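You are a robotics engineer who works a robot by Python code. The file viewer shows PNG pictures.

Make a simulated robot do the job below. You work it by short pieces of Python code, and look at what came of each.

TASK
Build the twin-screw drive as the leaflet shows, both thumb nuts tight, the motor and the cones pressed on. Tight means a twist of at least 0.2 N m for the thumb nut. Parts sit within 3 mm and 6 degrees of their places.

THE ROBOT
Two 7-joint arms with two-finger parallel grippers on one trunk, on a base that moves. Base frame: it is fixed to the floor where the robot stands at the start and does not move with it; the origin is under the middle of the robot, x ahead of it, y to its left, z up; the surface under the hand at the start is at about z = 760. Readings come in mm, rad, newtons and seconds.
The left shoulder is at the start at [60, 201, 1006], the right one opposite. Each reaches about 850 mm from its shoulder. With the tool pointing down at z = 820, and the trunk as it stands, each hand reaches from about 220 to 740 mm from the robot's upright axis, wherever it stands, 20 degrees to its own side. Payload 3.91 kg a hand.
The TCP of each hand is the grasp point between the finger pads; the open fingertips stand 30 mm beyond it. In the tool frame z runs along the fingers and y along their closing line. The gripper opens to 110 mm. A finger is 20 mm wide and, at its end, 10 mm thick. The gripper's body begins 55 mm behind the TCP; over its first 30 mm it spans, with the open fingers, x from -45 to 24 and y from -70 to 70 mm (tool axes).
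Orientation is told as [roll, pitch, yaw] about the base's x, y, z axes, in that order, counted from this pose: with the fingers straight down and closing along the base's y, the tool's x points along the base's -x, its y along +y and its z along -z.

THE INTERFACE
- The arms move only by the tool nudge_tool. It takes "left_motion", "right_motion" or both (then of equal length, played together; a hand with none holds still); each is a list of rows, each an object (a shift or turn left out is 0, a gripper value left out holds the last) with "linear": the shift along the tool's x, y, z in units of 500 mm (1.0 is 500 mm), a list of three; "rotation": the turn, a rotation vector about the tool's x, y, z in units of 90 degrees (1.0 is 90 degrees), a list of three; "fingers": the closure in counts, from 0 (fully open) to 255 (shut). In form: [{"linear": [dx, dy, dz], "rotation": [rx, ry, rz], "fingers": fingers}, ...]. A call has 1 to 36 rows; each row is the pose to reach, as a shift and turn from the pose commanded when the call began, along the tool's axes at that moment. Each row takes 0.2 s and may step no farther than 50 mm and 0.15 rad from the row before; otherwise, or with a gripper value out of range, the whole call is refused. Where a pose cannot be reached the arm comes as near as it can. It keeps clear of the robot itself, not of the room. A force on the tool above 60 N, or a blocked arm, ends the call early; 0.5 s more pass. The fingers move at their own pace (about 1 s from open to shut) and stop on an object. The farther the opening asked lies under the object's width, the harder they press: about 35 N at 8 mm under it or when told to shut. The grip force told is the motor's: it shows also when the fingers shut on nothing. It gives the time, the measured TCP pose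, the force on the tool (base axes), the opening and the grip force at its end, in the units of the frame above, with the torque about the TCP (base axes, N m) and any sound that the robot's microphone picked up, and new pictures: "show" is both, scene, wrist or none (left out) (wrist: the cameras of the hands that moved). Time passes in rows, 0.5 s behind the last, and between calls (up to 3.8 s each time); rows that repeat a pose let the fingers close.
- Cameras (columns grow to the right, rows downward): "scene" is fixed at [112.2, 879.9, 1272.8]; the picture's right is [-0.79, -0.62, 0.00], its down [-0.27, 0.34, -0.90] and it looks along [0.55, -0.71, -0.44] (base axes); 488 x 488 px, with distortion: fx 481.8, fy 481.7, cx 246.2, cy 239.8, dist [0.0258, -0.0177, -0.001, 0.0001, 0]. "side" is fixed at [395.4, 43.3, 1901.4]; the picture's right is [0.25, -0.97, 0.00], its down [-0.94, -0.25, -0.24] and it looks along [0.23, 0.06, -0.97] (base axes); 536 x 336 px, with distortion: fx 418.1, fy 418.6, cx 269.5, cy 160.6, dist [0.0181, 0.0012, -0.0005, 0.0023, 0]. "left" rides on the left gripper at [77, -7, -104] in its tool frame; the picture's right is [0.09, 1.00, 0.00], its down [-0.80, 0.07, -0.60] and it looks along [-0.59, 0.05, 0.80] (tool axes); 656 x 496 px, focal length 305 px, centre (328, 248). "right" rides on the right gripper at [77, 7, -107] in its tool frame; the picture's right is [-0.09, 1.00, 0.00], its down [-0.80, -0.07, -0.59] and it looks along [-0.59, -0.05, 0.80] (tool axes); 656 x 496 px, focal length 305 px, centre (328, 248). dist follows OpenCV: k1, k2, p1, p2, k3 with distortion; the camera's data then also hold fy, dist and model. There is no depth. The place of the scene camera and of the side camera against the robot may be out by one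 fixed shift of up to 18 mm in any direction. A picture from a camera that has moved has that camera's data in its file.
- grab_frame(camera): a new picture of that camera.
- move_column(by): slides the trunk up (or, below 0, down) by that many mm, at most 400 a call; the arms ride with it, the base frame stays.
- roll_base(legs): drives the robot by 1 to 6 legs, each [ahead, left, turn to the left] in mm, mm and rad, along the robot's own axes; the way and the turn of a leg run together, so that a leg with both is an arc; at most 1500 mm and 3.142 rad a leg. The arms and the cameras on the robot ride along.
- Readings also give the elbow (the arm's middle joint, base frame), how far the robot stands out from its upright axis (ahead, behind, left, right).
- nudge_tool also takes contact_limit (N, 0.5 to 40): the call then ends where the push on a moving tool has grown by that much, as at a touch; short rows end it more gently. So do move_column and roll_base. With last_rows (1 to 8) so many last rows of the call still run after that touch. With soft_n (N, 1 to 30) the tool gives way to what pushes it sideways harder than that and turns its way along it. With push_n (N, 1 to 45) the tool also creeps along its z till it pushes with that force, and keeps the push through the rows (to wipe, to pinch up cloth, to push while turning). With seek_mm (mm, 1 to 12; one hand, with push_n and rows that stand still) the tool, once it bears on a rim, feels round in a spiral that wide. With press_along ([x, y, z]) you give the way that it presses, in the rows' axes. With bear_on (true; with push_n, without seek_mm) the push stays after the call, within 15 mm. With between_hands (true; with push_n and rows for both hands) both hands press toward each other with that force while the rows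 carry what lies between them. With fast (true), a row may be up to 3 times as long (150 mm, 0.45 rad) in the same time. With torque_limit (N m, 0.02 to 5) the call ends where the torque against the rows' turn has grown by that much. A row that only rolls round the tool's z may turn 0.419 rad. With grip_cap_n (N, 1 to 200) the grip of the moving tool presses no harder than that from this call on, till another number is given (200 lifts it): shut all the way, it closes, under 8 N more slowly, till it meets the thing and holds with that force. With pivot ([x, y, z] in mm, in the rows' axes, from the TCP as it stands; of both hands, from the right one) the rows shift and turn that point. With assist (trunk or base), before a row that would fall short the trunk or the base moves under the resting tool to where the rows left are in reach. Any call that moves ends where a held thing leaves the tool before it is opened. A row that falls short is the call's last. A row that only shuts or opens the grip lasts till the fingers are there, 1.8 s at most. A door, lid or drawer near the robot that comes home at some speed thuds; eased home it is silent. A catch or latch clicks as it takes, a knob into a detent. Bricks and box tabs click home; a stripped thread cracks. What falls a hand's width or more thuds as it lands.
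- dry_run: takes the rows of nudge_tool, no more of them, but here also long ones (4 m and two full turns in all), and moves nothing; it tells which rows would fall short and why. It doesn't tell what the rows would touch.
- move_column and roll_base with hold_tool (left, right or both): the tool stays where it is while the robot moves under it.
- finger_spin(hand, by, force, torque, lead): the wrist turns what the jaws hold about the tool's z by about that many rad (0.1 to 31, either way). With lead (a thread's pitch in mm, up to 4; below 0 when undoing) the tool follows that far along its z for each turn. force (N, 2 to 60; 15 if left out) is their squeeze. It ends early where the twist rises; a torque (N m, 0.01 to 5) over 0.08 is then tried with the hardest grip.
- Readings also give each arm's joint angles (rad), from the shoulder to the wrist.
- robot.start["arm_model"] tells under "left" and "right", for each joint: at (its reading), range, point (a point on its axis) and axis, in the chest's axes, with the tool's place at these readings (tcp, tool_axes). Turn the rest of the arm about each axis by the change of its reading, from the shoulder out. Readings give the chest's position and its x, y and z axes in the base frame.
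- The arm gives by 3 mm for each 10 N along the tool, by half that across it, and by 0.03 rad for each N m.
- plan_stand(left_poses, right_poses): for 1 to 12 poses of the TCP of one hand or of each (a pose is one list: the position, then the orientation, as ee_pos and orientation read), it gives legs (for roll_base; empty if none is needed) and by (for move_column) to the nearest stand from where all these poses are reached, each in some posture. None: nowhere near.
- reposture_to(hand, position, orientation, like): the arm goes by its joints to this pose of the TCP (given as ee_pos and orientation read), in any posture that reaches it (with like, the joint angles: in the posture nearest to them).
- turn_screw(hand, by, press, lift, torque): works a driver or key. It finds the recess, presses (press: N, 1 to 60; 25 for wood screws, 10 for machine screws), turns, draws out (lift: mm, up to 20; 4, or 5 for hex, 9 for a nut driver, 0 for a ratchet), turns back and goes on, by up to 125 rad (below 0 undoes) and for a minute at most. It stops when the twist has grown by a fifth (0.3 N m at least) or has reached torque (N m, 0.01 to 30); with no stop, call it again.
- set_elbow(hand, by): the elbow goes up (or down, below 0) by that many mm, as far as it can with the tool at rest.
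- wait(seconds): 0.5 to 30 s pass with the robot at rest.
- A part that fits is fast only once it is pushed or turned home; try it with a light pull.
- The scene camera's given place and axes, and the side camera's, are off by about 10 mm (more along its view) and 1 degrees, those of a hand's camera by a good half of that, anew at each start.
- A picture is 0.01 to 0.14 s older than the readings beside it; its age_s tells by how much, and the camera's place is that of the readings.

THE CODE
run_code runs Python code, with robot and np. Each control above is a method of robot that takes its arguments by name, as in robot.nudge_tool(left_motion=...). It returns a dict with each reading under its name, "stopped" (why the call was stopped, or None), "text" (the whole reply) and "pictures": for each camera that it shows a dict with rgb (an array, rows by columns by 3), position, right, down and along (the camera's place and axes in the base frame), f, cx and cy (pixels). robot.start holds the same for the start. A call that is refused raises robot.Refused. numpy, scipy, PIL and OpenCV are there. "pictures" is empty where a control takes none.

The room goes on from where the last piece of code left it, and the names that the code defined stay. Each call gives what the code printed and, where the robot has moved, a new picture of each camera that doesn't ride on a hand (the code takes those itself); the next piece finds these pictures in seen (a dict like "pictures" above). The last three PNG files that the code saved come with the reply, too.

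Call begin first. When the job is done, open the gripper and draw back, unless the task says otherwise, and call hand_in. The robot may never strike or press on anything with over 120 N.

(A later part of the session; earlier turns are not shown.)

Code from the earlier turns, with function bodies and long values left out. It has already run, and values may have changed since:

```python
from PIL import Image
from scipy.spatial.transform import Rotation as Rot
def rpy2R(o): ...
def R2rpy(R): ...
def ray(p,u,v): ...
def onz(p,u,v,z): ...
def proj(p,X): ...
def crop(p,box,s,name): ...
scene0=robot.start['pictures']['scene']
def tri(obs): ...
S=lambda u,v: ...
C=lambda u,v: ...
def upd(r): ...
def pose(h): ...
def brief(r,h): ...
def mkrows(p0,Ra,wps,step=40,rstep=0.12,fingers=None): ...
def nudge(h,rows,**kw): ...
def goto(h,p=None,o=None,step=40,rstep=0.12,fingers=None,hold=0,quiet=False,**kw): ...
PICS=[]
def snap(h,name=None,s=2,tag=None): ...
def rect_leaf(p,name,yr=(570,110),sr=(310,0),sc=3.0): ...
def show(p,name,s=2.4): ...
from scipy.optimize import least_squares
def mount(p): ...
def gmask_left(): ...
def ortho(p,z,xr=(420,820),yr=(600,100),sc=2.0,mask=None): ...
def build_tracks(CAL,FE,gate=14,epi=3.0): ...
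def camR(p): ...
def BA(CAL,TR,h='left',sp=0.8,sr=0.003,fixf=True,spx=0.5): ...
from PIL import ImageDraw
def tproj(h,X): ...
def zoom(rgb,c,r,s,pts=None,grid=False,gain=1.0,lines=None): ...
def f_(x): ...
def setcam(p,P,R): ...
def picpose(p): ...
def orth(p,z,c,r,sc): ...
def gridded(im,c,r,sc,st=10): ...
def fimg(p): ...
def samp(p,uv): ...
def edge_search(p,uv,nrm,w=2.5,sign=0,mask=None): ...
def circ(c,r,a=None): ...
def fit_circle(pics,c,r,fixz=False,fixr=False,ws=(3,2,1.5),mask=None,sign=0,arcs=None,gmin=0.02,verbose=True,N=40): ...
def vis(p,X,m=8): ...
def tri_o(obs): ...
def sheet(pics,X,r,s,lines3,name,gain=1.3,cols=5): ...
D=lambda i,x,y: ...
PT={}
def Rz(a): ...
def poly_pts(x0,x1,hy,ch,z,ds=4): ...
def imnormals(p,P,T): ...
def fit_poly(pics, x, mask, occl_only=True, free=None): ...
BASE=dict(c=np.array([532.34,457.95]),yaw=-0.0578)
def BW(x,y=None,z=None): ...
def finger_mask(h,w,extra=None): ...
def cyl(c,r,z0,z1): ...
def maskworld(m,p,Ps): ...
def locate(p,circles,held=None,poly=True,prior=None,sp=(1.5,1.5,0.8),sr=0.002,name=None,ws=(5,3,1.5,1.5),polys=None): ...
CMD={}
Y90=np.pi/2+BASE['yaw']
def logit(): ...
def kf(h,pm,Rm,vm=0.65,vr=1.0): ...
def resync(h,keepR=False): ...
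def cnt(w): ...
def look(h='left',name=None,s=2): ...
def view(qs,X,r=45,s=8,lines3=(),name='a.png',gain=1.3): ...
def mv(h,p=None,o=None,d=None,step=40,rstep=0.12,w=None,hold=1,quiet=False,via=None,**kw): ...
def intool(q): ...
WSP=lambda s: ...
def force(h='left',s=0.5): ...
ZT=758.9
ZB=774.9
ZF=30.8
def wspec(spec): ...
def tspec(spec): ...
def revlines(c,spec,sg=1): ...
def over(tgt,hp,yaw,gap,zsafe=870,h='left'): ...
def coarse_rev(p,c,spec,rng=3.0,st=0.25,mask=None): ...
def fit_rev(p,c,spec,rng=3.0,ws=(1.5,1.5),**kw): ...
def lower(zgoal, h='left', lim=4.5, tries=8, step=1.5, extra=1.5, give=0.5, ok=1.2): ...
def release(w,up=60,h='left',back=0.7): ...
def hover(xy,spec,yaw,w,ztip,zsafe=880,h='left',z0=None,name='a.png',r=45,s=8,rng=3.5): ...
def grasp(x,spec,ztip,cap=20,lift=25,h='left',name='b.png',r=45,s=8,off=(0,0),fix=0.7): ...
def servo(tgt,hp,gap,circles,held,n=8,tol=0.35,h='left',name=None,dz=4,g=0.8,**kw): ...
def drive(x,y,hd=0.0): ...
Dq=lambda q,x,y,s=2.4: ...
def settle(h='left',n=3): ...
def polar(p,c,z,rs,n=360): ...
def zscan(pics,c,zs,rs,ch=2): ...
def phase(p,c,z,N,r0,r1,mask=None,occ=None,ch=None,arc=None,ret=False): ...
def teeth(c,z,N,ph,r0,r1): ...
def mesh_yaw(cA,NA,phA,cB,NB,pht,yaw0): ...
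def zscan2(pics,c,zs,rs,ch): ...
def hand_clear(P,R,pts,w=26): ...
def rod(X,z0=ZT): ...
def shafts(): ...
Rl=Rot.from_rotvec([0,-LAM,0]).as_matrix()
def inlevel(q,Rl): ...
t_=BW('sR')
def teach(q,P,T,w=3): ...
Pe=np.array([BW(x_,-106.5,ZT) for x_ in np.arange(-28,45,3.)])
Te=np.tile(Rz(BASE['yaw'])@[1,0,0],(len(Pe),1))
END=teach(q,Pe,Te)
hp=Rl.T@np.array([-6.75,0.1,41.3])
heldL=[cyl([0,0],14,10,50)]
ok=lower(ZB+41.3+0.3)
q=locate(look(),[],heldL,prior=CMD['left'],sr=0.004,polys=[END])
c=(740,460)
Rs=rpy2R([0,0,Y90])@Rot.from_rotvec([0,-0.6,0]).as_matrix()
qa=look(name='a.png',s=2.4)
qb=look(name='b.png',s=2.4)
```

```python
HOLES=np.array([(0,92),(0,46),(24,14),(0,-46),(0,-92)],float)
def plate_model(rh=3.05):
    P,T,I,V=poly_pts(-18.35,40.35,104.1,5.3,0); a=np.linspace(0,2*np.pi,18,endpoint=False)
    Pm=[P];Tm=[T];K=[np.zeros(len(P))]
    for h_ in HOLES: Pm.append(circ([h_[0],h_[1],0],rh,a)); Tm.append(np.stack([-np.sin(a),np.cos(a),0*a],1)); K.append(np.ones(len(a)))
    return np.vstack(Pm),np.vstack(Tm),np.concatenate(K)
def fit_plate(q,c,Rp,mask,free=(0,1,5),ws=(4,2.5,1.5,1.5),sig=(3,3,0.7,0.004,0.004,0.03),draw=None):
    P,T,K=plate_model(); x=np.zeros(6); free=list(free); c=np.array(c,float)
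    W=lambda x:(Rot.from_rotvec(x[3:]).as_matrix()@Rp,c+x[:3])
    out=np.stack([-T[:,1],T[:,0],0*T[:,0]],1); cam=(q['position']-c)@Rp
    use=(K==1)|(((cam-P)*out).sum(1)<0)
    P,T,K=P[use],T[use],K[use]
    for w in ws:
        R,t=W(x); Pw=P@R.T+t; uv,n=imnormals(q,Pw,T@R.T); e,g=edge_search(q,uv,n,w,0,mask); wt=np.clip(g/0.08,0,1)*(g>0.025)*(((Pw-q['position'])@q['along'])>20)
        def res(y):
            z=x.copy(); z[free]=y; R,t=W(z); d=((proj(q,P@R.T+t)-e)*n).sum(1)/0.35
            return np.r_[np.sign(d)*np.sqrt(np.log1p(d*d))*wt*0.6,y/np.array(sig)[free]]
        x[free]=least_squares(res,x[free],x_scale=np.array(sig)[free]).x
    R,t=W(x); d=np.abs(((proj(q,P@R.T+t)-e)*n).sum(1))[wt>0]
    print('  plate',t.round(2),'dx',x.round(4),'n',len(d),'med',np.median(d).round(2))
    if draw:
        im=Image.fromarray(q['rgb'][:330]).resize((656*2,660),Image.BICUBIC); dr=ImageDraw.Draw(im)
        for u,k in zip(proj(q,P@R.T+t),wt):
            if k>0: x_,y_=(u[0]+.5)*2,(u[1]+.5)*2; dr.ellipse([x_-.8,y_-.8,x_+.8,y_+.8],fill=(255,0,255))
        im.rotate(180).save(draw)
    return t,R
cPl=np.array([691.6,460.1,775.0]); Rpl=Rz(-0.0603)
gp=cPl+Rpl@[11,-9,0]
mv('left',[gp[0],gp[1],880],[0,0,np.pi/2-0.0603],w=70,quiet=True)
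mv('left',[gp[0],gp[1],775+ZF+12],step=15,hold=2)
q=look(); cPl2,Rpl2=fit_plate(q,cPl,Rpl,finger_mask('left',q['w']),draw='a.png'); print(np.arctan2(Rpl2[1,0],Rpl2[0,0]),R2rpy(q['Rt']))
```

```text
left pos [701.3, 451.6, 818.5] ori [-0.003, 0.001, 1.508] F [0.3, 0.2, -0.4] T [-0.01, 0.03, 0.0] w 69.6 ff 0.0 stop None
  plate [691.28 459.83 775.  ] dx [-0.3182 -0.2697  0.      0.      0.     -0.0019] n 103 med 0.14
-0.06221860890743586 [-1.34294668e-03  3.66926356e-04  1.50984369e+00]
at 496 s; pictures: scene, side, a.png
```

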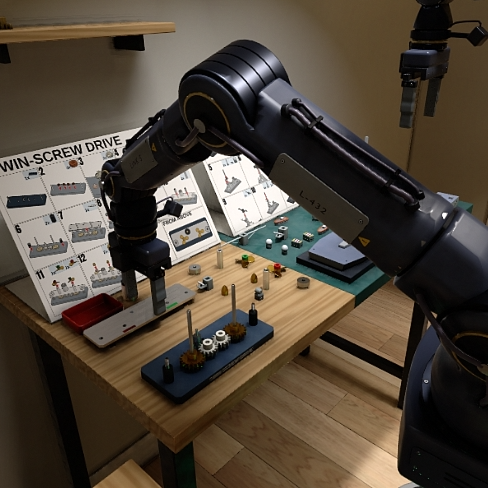

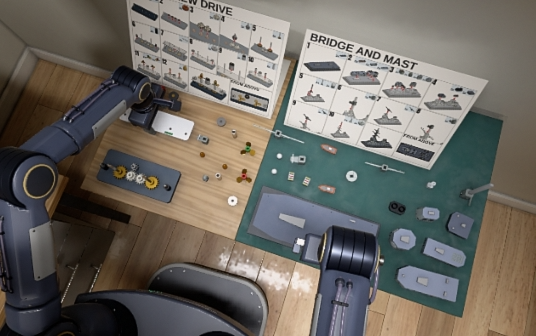

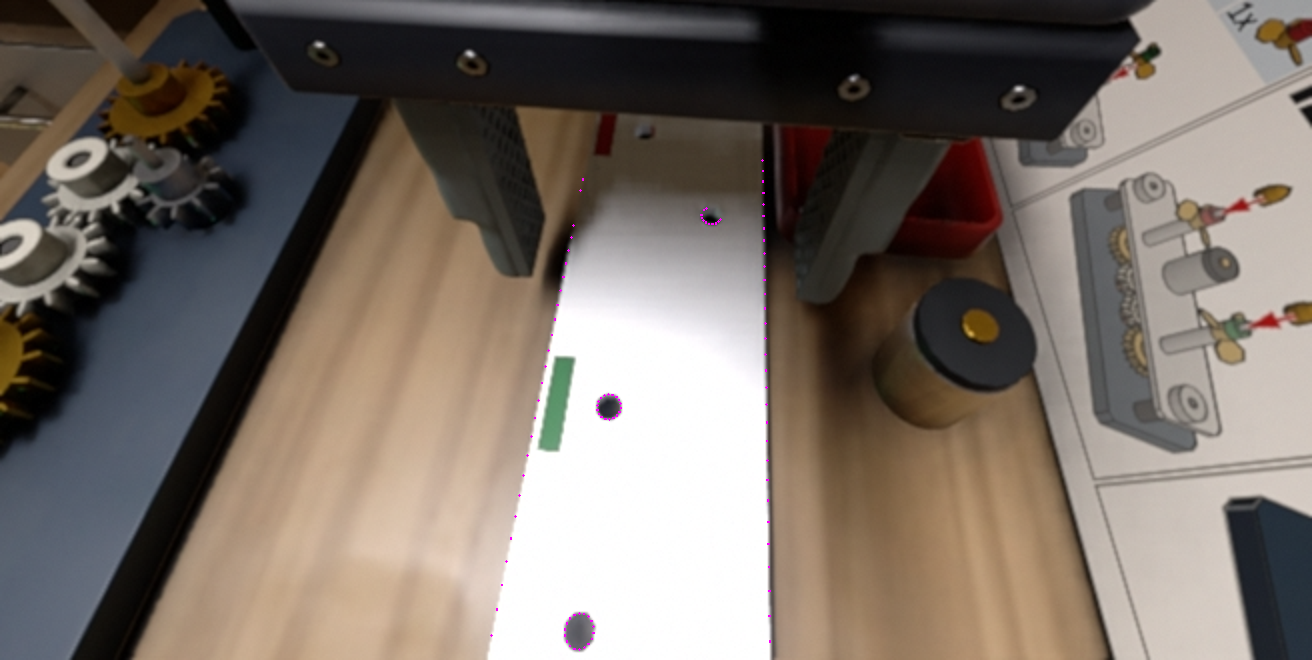

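```python
gp=cPl2+Rpl2@[11,-9,0]; ywP=np.pi/2+np.arctan2(Rpl2[1,0],Rpl2[0,0])
mv('left',[gp[0],gp[1],775+ZF+10],[0,0,ywP],w=68,quiet=True)
r=mv('left',[gp[0],gp[1],766+ZF],step=3,contact_limit=3); assert not r['stopped']
q0=look(); c0,R0p=fit_plate(q0,cPl2,Rpl2,finger_mask('left',q0['w'])); e=(c0+R0p@[11,-9,0]-q0['P'])[:2]; print('off',e)
if abs(e[0])>0.7: mv('left',d=[e[0]*0.9,0,0])
mv('left',w=0,hold=4,grip_cap_n=40)
q1=look(); c1,R1p=fit_plate(q1,c0,R0p,finger_mask('left',q1['w']))
hc=q1['Rt'].T@(c1-q1['P']); hR=q1['Rt'].T@R1p; print(hc,Rot.from_matrix(hR).as_rotvec())
mv('left',d=[0,0,10],step=2); print(force())
mv('left',d=[0,0,30],step=6); print(force())
q2=look(); c2_,R2p=fit_plate(intool(q2),hc,hR,finger_mask('left',q2['w']),draw='a.png')
c3_,R3p=fit_plate(intool(q2),hc,hR,finger_mask('left',q2['w']),free=range(6),sig=(3,3,2,0.03,0.03,0.03))
```

```text
left pos [701.8, 449.8, 795.2] ori [0.0, -0.002, 1.51] F [0.3, 0.0, -0.3] T [0.04, 0.0, 0.01] w 67.4 ff 0.1 stop None
  plate [691.81 460.33 775.  ] dx [ 0.529   0.5032  0.      0.      0.     -0.0009] n 99 med 0.17
off [0.30173357 0.535691  ]
left pos [702.2, 449.7, 795.6] ori [0.003, 0.0, 1.511] F [-0.3, 0.3, 0.3] T [-0.13, 0.02, -0.06] w 57.6 ff 35.2 stop None
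  plate [691.41 459.87 775.  ] dx [-0.3974 -0.4654  0.      0.      0.      0.0025] n 86 med 0.43
[-9.17993023 11.13463473 21.26957931] [-2.22040710e+00  2.22209932e+00  1.44961266e-03]
left pos [701.6, 450.4, 806.3] ori [0.003, 0.0, 1.511] F [0.4, -0.5, -1.0] T [-0.03, 0.01, 0.02] w 57.6 ff 35.0 stop None
(array([ 0. , -1.2, -2.5]), array([-0.02,  0.01,  0.01]))
left pos [701.9, 449.9, 836.3] ori [0.003, 0.0, 1.511] F [-0.3, 0.4, -2.1] T [-0.05, 0.0, 0.03] w 57.6 ff 34.8 stop None
(array([-0.3, -0.6, -1.8]), array([-0.01, -0.02, -0.03]))
  plate [-9.02 10.86 21.27] dx [ 0.1576 -0.2771  0.      0.      0.      0.0059] n 82 med 0.37
  plate [-9.64 10.94 22.02] dx [-4.613e-01 -1.956e-01  7.529e-01 -2.000e-04  1.700e-03  4.300e-03] n 78 med 0.2
at 505 s; pictures: scene, side, a.png
```

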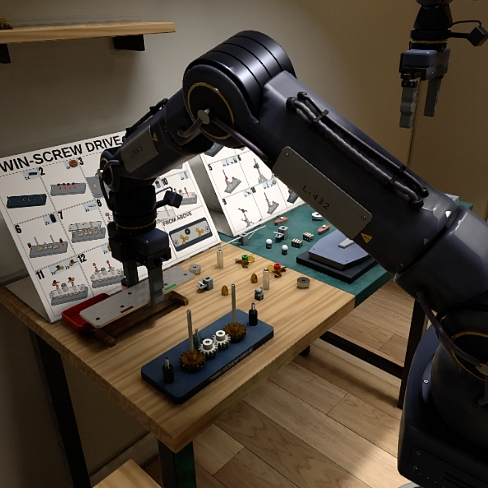

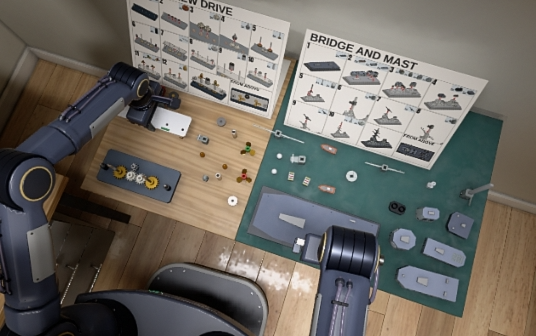

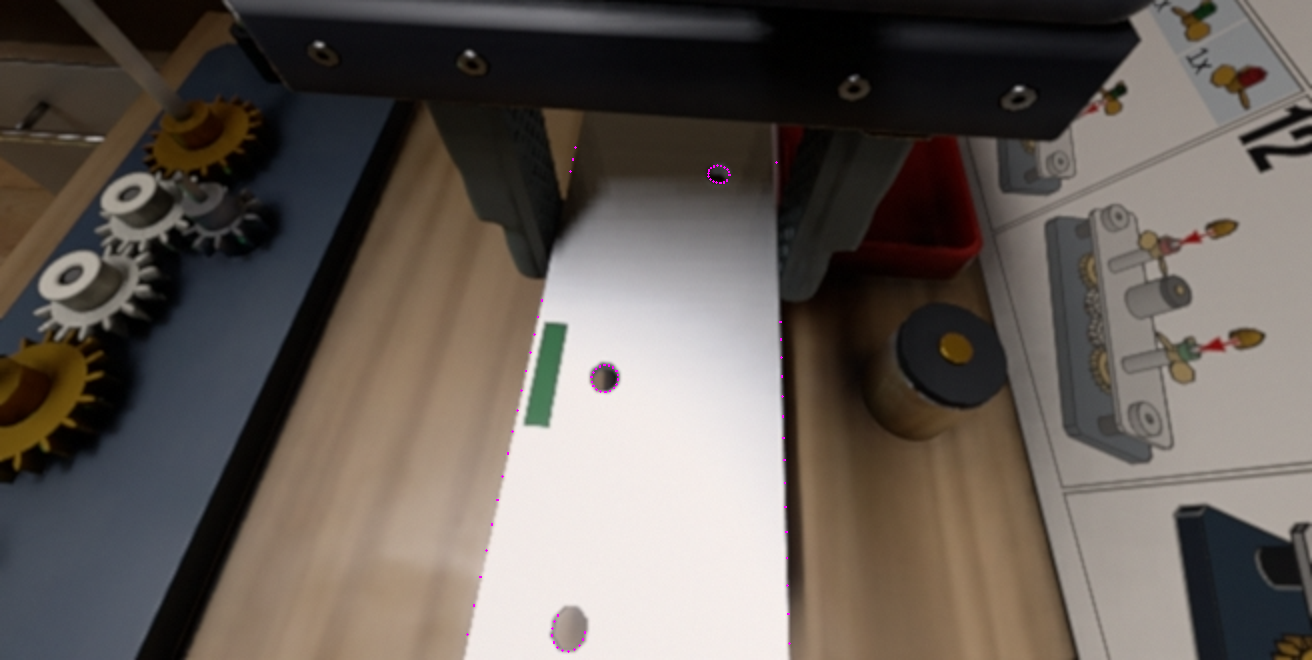

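```python
hc=c3_.copy(); hR=R3p.copy()
def plate_target(zbot,dxB=0):
    R=Rz(BASE['yaw'])@hR.T; P=BW(dxB,0,zbot+5)-R@hc; return P,R
ZS=ZB+95.5
P,R=plate_target(ZS+14,78); print(P,R2rpy(R))
mv('left',[CMD['left'][0][0],CMD['left'][0][1],P[2]],step=15)
mv('left',P,R,step=15,hold=2)
def plate_hull(): return [np.array([[x,y,z] for x in(-20,42) for y in(-106,106) for z in(1,-6)])@hR.T+hc]
def plate_hull():
    Hh=np.array([[x,y,z] for x in(-20,42) for y in(-106,60) for z in(1,-6)])@hR.T+hc
    return [Hh]
cs=[(BW(k),2.12) for k in('p2','p3')]+[(BW('sR'),2.2)]
qo=locate(look(),cs,plate_hull(),prior=CMD['left'],sr=0.004,name='a.png'); print(qo['fit'],qo['dx'])
c4,R4=fit_plate(intool(qo),hc,hR,finger_mask('left',qo['w']),free=range(6),sig=(3,3,1,0.005,0.005,0.03),draw='b.png')
```

```text
[620.62090625 443.17435588 911.39421619] [ 6.49659989e-04 -2.19232758e-03  1.51648328e+00]
left pos [703.9, 450.9, 911.2] ori [0.003, 0.0, 1.51] F [0.5, 0.6, -1.4] T [-0.01, 0.04, 0.01] w 57.6 ff 34.4 stop None
left pos [620.4, 442.1, 912.4] ori [0.003, -0.002, 1.518] F [-0.1, 0.1, -2.0] T [0.02, 0.01, 0.03] w 57.6 ff 35.1 stop None
(101, 0.15) [ 6.19175844e-02 -9.10340077e-01  2.96310340e-01  3.62122565e-03
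 -8.37723746e-04  2.83138793e-03]
  plate [-9.63 10.96 21.95] dx [ 0.009   0.0223 -0.0695 -0.0005 -0.0001  0.0003] n 83 med 0.2
at 508 s; pictures: scene, side, a.png, b.png
```

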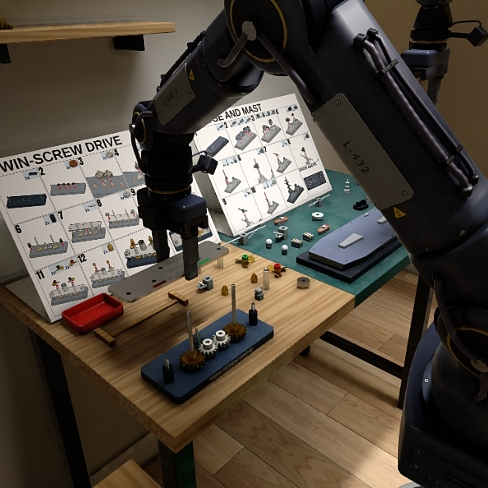

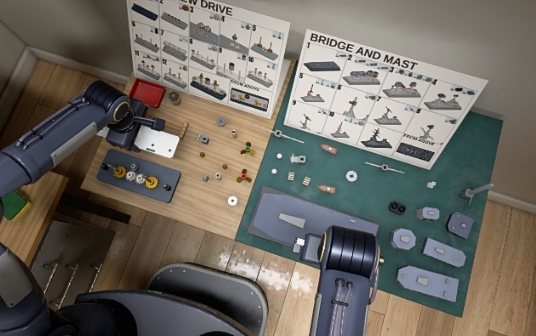

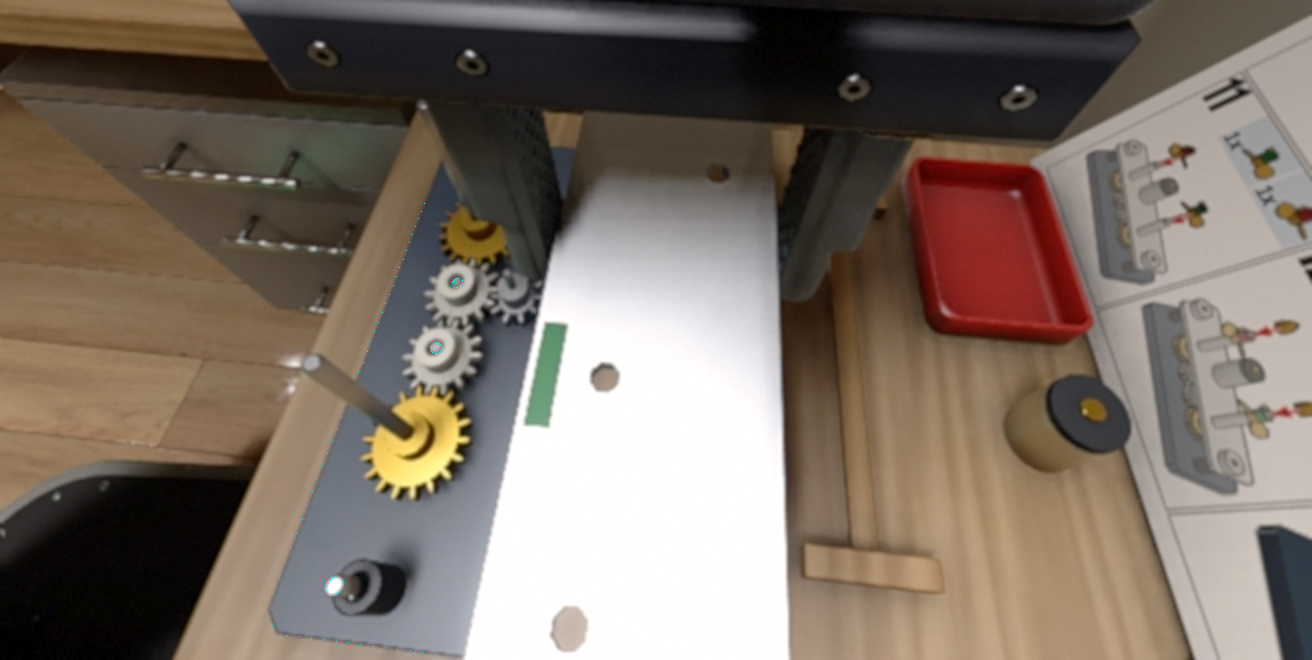

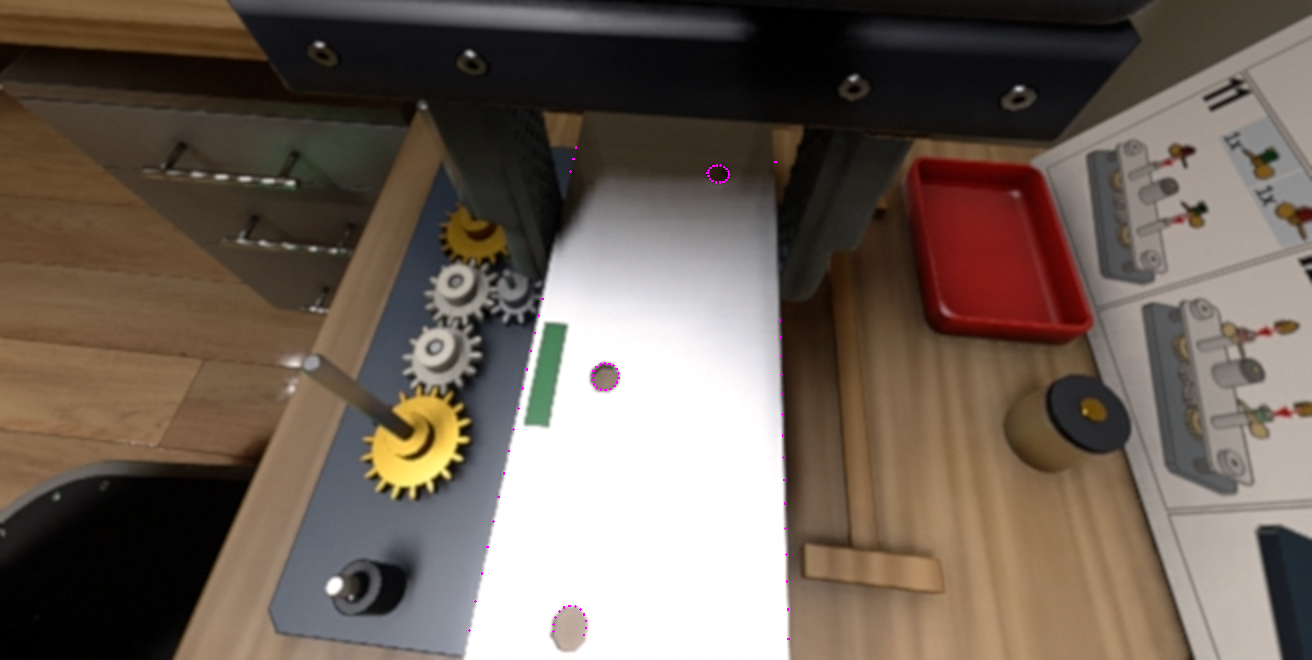

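```python
prev=[p for p in PICS if p.get('hand')=='left' and 'P' in p and np.linalg.norm(p['P']-BW(45,0,935))<3][-1]
qp=locate(prev,[(BW(k),2.12) for k in('p2','p3')]+[(BW(k),2.2) for k in('sR','sL')],None,prior=(prev['P'],prev['Rt']),sr=0.004)
TIP={}
for k,y in(('L',46),('R',-46)):
    TIP[k]=fit_circle([qp,qo],BW(0,y,ZS),1.9,ws=(3,2,1.5),sign=-1); print(k,(Rz(-BASE['yaw'])@(TIP[k][:3]-np.r_[BASE['c'],0])).round(2))
im1=np.hstack([view(q_,TIP[k][:3],20,10,lines3=[circ(TIP[k][:3],TIP[k][3]),circ(BW(0,y,ZS),0.3)],name=None) for k,y in(('L',46),('R',-46)) for q_ in(qp,qo)])
def seg(a,b,n):
    s=np.linspace(0.12,0.88,n)[:,None]; return a+(b-a)*s,np.tile((b-a)/np.linalg.norm(b-a),(n,1))
cr=[onz(*Dq(qo,x_,y_,2),770) for x_,y_ in((804,543),(940,560),(943,592),(804,575))]
LM=[teach(qo,*seg(cr[0],cr[1],16),w=2),teach(qo,*seg(cr[3],cr[2],16),w=2),teach(qo,*seg(cr[1],cr[2],5),w=2)]
LM.append(teach(qo,*seg(onz(*Dq(qo,178,655,2),ZT),onz(*Dq(qo,410,125,2),ZT),30),w=3))
mt=fit_circle([qo],PT['motor'][:3],13.3,fixz=True); 
print(np.round(cr,1),[len(l[0]) for l in LM])
Image.fromarray(im1).save('a.png')
P,R=plate_target(ZS+14,22)
mv('left',P,R,step=10,hold=2)
q=look(); qA1=locate(q,[],plate_hull(),prior=CMD['left'],sr=0.004,name='b.png'); qA2=locate(q,[(mt[:3],mt[3])],plate_hull(),poly=False,polys=LM,prior=CMD['left'],sr=0.003,name='c.png')
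print(qA1['fit'],qA1['dx'],'\n',qA2['fit'],qA2['dx'])
```

```text
circle [534.58 503.66 872.8    2.  ] n 61 med 0.24
L [-4.000e-01  4.577e+01  8.728e+02]
  circle [529.43 412.21 873.3    1.95] n 78 med 0.19
R [-2.700e-01 -4.583e+01  8.733e+02]
  circle [777.7  429.56 796.15  14.46] n 37 med 0.48
[[674.1 386.9 770. ]
 [722.4 383.6 770. ]
 [721.2 374.1 770. ]
 [673.1 377.1 770. ]] [16, 16, 5, 29]
left pos [563.7, 446.4, 910.8] ori [0.003, -0.002, 1.518] F [0.1, 0.2, -1.3] T [0.0, -0.02, -0.02] w 57.6 ff 35.1 stop None
(29, 0.1) [-1.76001794e-01  5.17177096e-01  1.08065714e-02  9.95993396e-04
  1.63900054e-04  1.36069300e-03] 
 (71, 0.16) [-9.40066211e-02  1.22163570e+00 -2.59692411e-01  6.85523292e-04
  3.28560951e-04  1.60790254e-03]
at 510 s; pictures: scene, side, a.png, b.png, c.png
```

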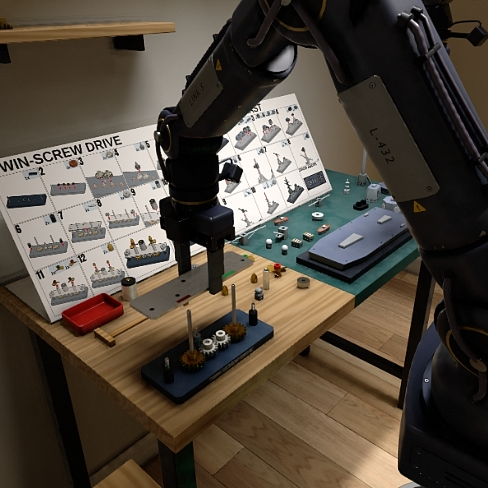

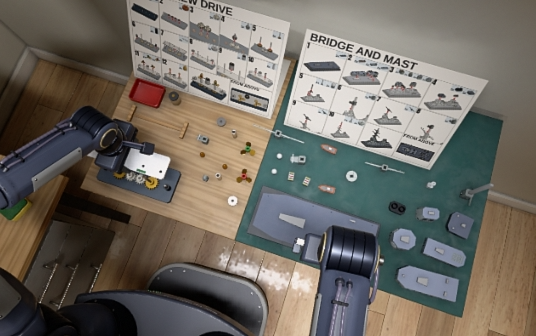

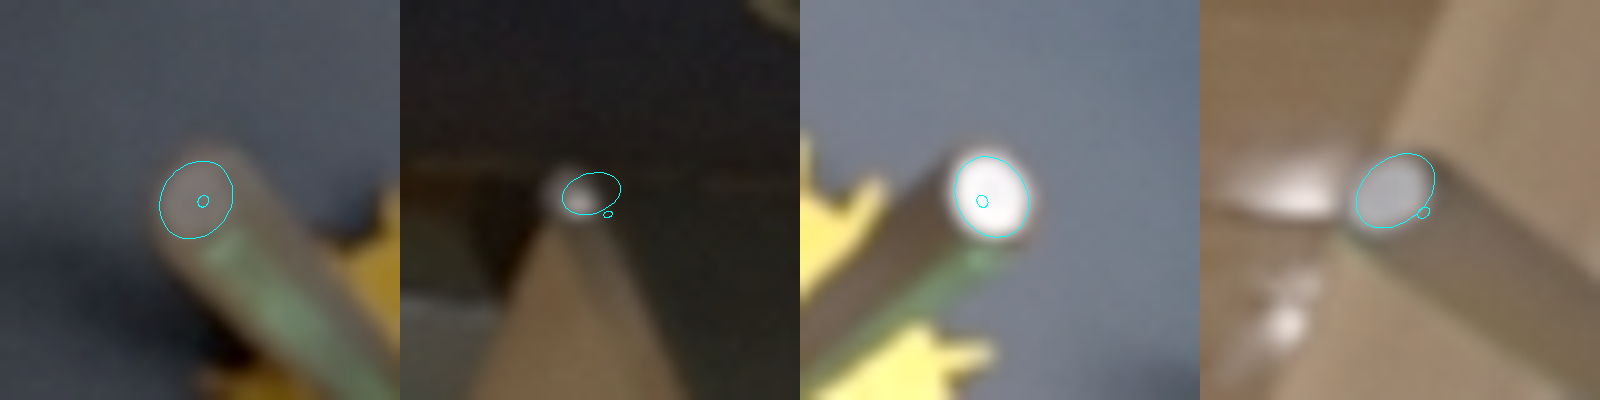

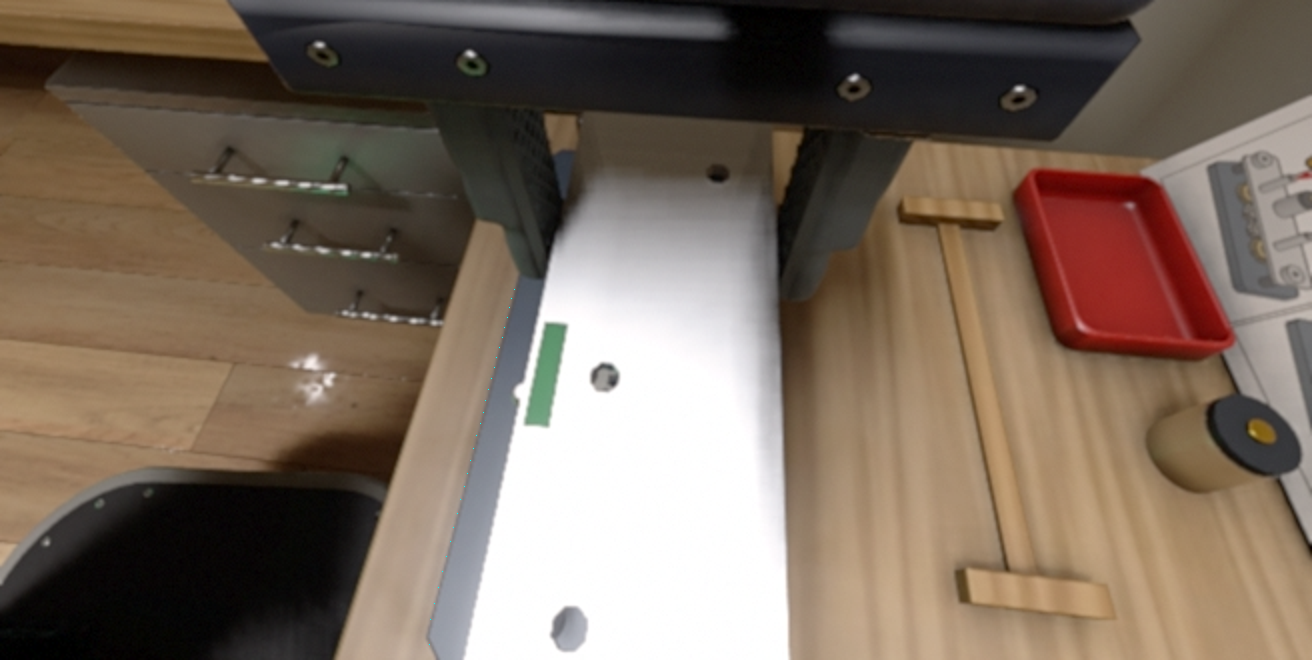

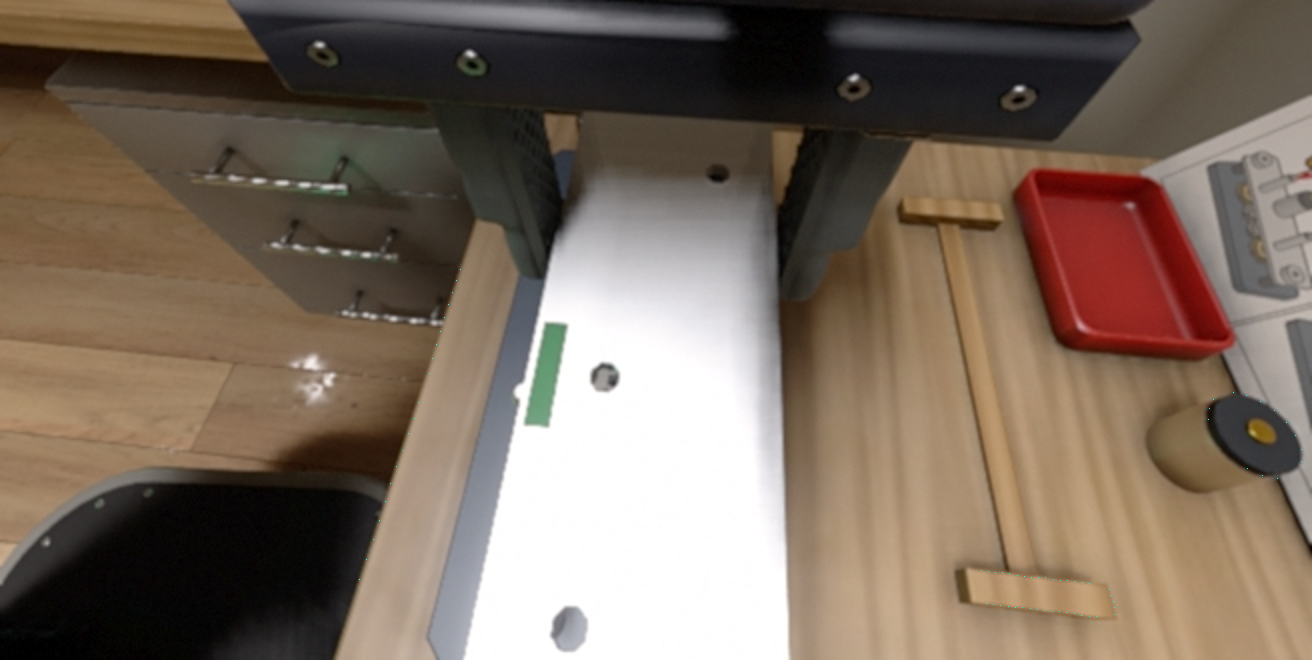

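```python
hc=c4.copy(); hR=R4.copy(); ZS=873.1
def plate_err(q):
    Rw=q['Rt']@hR; cw=q['P']+q['Rt']@hc
    eB=Rz(-BASE['yaw'])@(BW(0,0,0)-cw); dR=Rot.from_matrix(Rz(BASE['yaw'])@Rw.T).as_rotvec()
    return eB[:2],cw[2]-5,dR
def ploc(name=None,lm=True):
    return locate(look(),[],plate_hull(),polys=LM if lm else None,prior=CMD['left'],sr=0.003,name=name)
def plate_servo(zbot,n=6,tol=0.4,goal=(0,0),dz=3,ytol=0.003,name=None):
    for i in range(n):
        q=ploc(name); e,z,dR=plate_err(q); e=e+goal
        print(' plate err',e.round(2),'z',round(z,1),'rot',(dR*1000).round(1),q['fit'])
        if (np.linalg.norm(e)<tol and abs(dR[2])<ytol and z-zbot<1.2) or i==n-1: break
        d=Rz(BASE['yaw'])@np.r_[0.8*e,max(min(zbot-z,0),-dz)]
        mv('left',d=d,o=Rot.from_rotvec(dR*[0.4,0.4,0.7]).as_matrix()@CMD['left'][1],quiet=True)
    return q
P,R=plate_target(ZS+11,0)
mv('left',P,R,step=8,hold=2)
q=plate_servo(ZS+2.5,goal=(-0.2,0),name='b.png')
h4=np.array([0,-46,0])@hR.T+hc
view(q,TIP['R'][:3],22,14,lines3=[circ(TIP['R'][:3],2.0)],name='a.png',gain=1.0);
```

```text
left pos [541.9, 447.1, 909.9] ori [0.003, -0.002, 1.518] F [0.2, -0.2, -1.1] T [-0.02, 0.01, -0.03] w 57.6 ff 35.1 stop None
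 plate err [-0.28 -0.98] z 883.7 rot [-0.5 -0.6 -0.4] (57, 0.12)
 plate err [-0.37  0.11] z 880.4 rot [-0.5 -1.  -1. ] (56, 0.11)
 plate err [0.15 0.19] z 877.3 rot [-0.2 -1.2 -0.7] (56, 0.19)
 plate err [0.09 0.79] z 875.9 rot [ 0.4 -0.6 -0.4] (56, 0.15)
 plate err [-0.05 -0.02] z 875.7 rot [ 0.4 -0.2 -0.1] (57, 0.14)
at 513 s; pictures: scene, side, b.png, a.png
```

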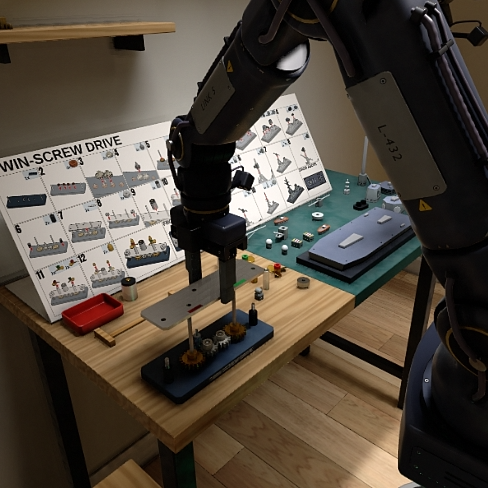

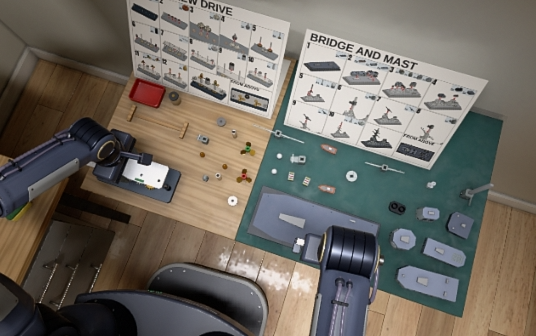

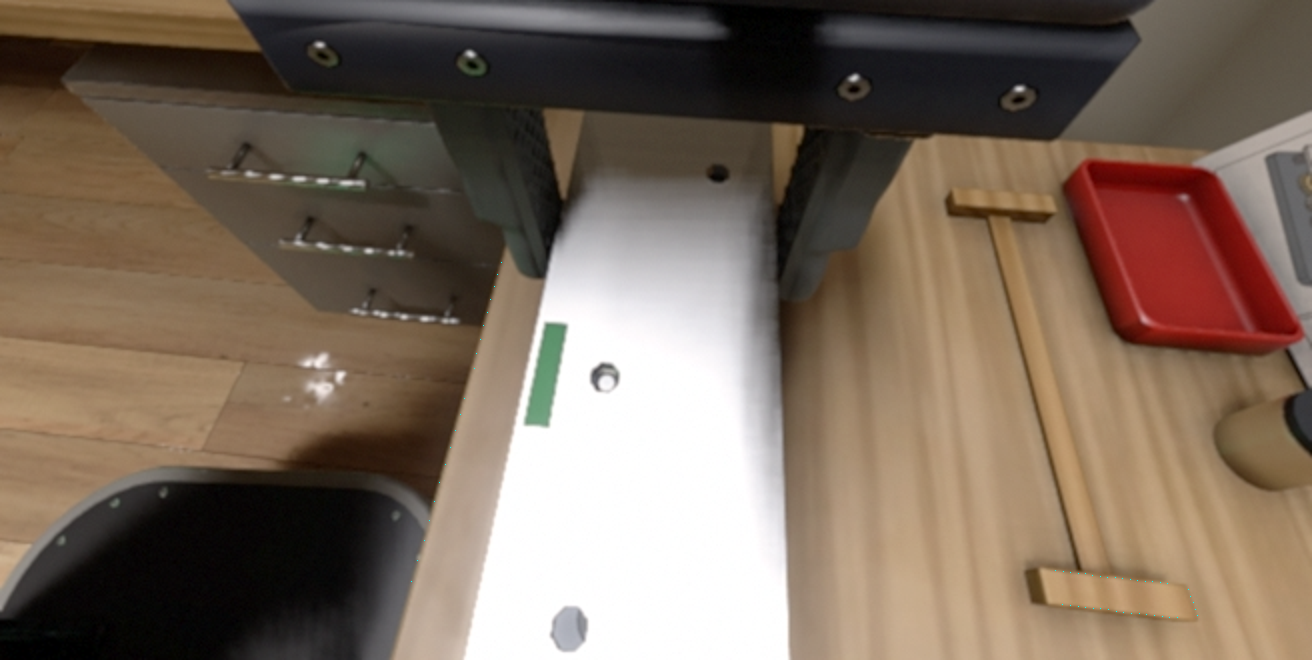

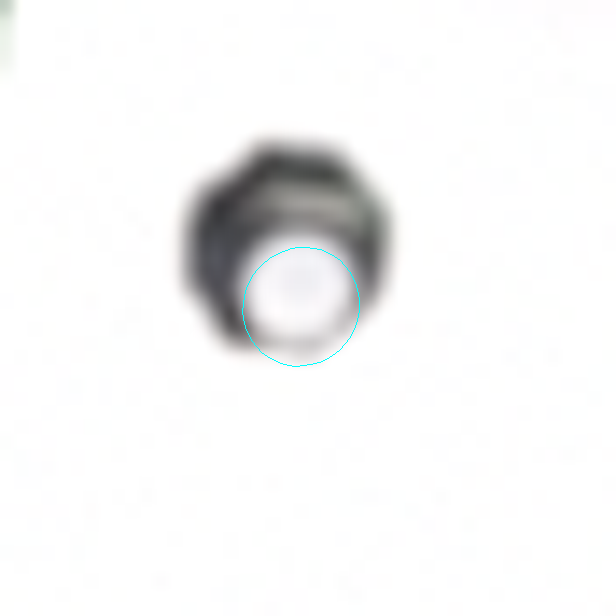

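```python
mv('left',d=[0,0.4,-0.5],quiet=True)
print(force())
r=mv('left',d=[0,0,-13],step=1.0,contact_limit=2.5,hold=0); print(force())
q=ploc('b.png'); print(plate_err(q))
c5,R5=fit_plate(intool(q),hc,hR,finger_mask('left',q['w']),free=range(6),sig=(3,3,1,0.02,0.02,0.03))
sc=robot.grab_frame(camera='scene')['pictures']['scene']; crop(sc,(130,250,290,410),6,'a.png')
```

```text
(array([-0.4,  0. , -2.5]), array([-0.03,  0.02,  0.01]))
left pos [542.0, 448.4, 889.7] ori [-0.008, -0.002, 1.518] F [-0.5, -0.2, -2.3] T [-0.05, 0.01, 0.02] w 57.6 ff 34.8 stop None
(array([-0.7,  0.4, -2. ]), array([-0.01,  0.02, -0.03]))
(array([-0.22058926, -1.09647539]), np.float64(862.3981100571652), array([ 0.00027237,  0.0012328 , -0.00026883]))
  plate [-9.59 11.07 22.07] dx [ 0.0434  0.1108  0.1167  0.0051 -0.0041 -0.0006] n 81 med 0.24
at 517 s; pictures: scene, side, b.png, a.png
```

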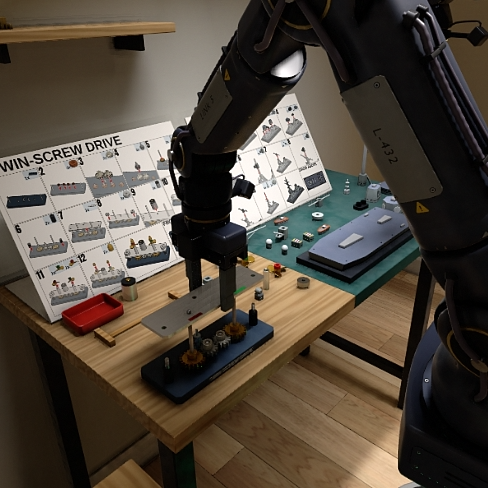

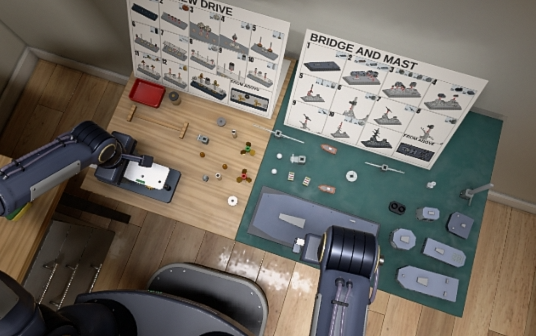

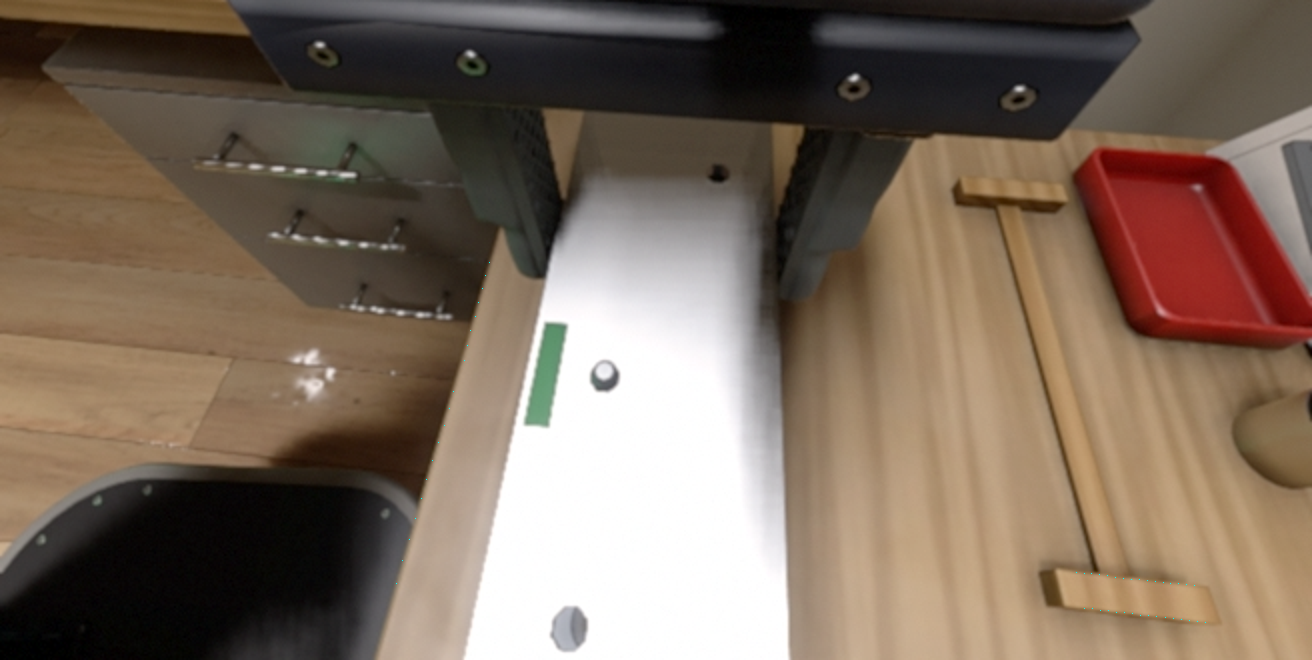

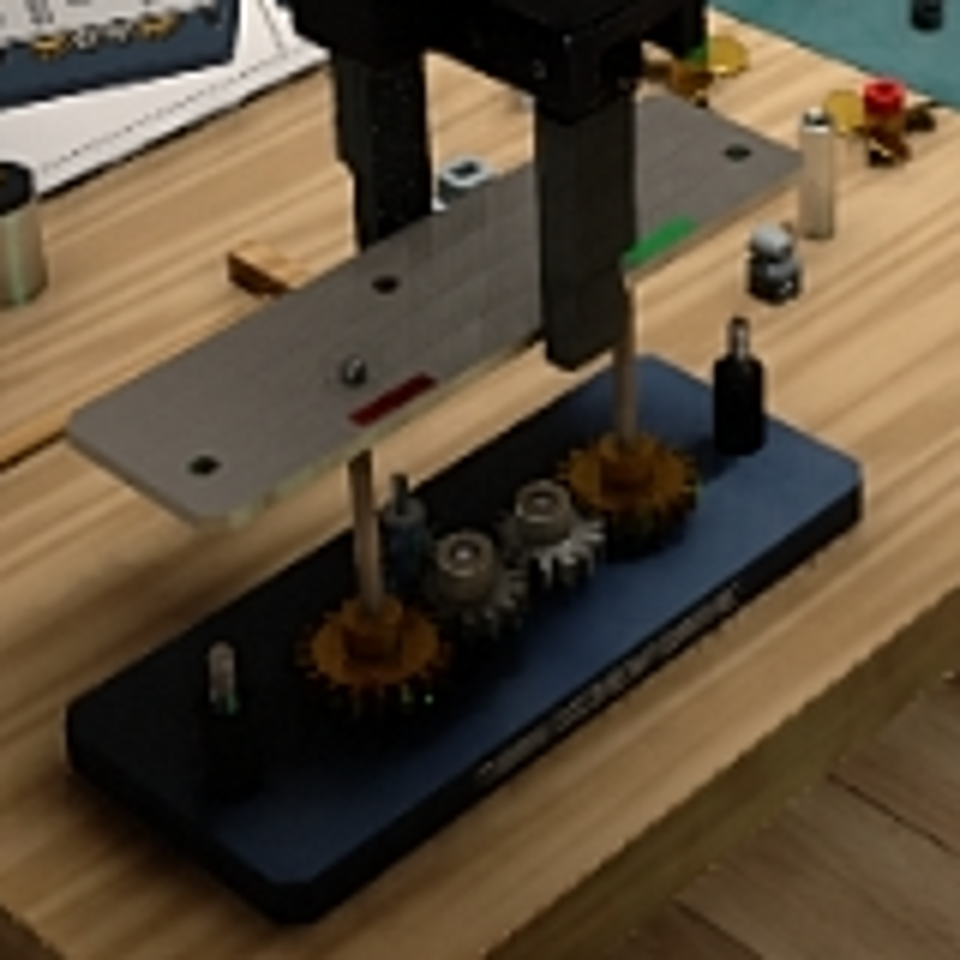

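```python
mv('left',d=[0,-0.5,-1],quiet=True)
r=mv('left',d=[0,0,-34],step=2.5,contact_limit=3,hold=0); print(force())
q=plate_servo(815.6+2.5,goal=(0,0.2),name='b.png',n=6)
c5,R5=fit_plate(intool(q),hc,hR,finger_mask('left',q['w']),free=range(6),sig=(3,3,1,0.005,0.005,0.03))
view(q,BW('sR'),22,14,lines3=[circ(BW('sR'),2.2)],name='a.png',gain=0.8); print(force())
```

```text
left pos [543.0, 446.7, 855.4] ori [-0.008, 0.0, 1.518] F [0.2, 0.3, -2.6] T [-0.04, 0.02, 0.0] w 57.6 ff 34.7 stop None
(array([ 0.6,  0. , -1.9]), array([-0.01,  0.01, -0.03]))
 plate err [ 0.23 -1.  ] z 826.9 rot [ 0.5  3.7 -0. ] (70, 0.22)
 plate err [ 0.16 -0.38] z 823.5 rot [0.5 3.2 0. ] (69, 0.25)
 plate err [0.01 0.58] z 820.5 rot [-0.6  1.2 -0.8] (71, 0.19)
 plate err [-0.26  0.01] z 818.3 rot [-1.2  0.7 -0.8] (78, 0.17)
  plate [-9.15 11.21 21.53] dx [ 0.4822  0.2451 -0.4194  0.0008 -0.0048 -0.0038] n 83 med 0.25
(array([-0.1,  0.1, -0.2]), array([0.  , 0.  , 0.01]))
at 524 s; pictures: scene, side, b.png, a.png
```

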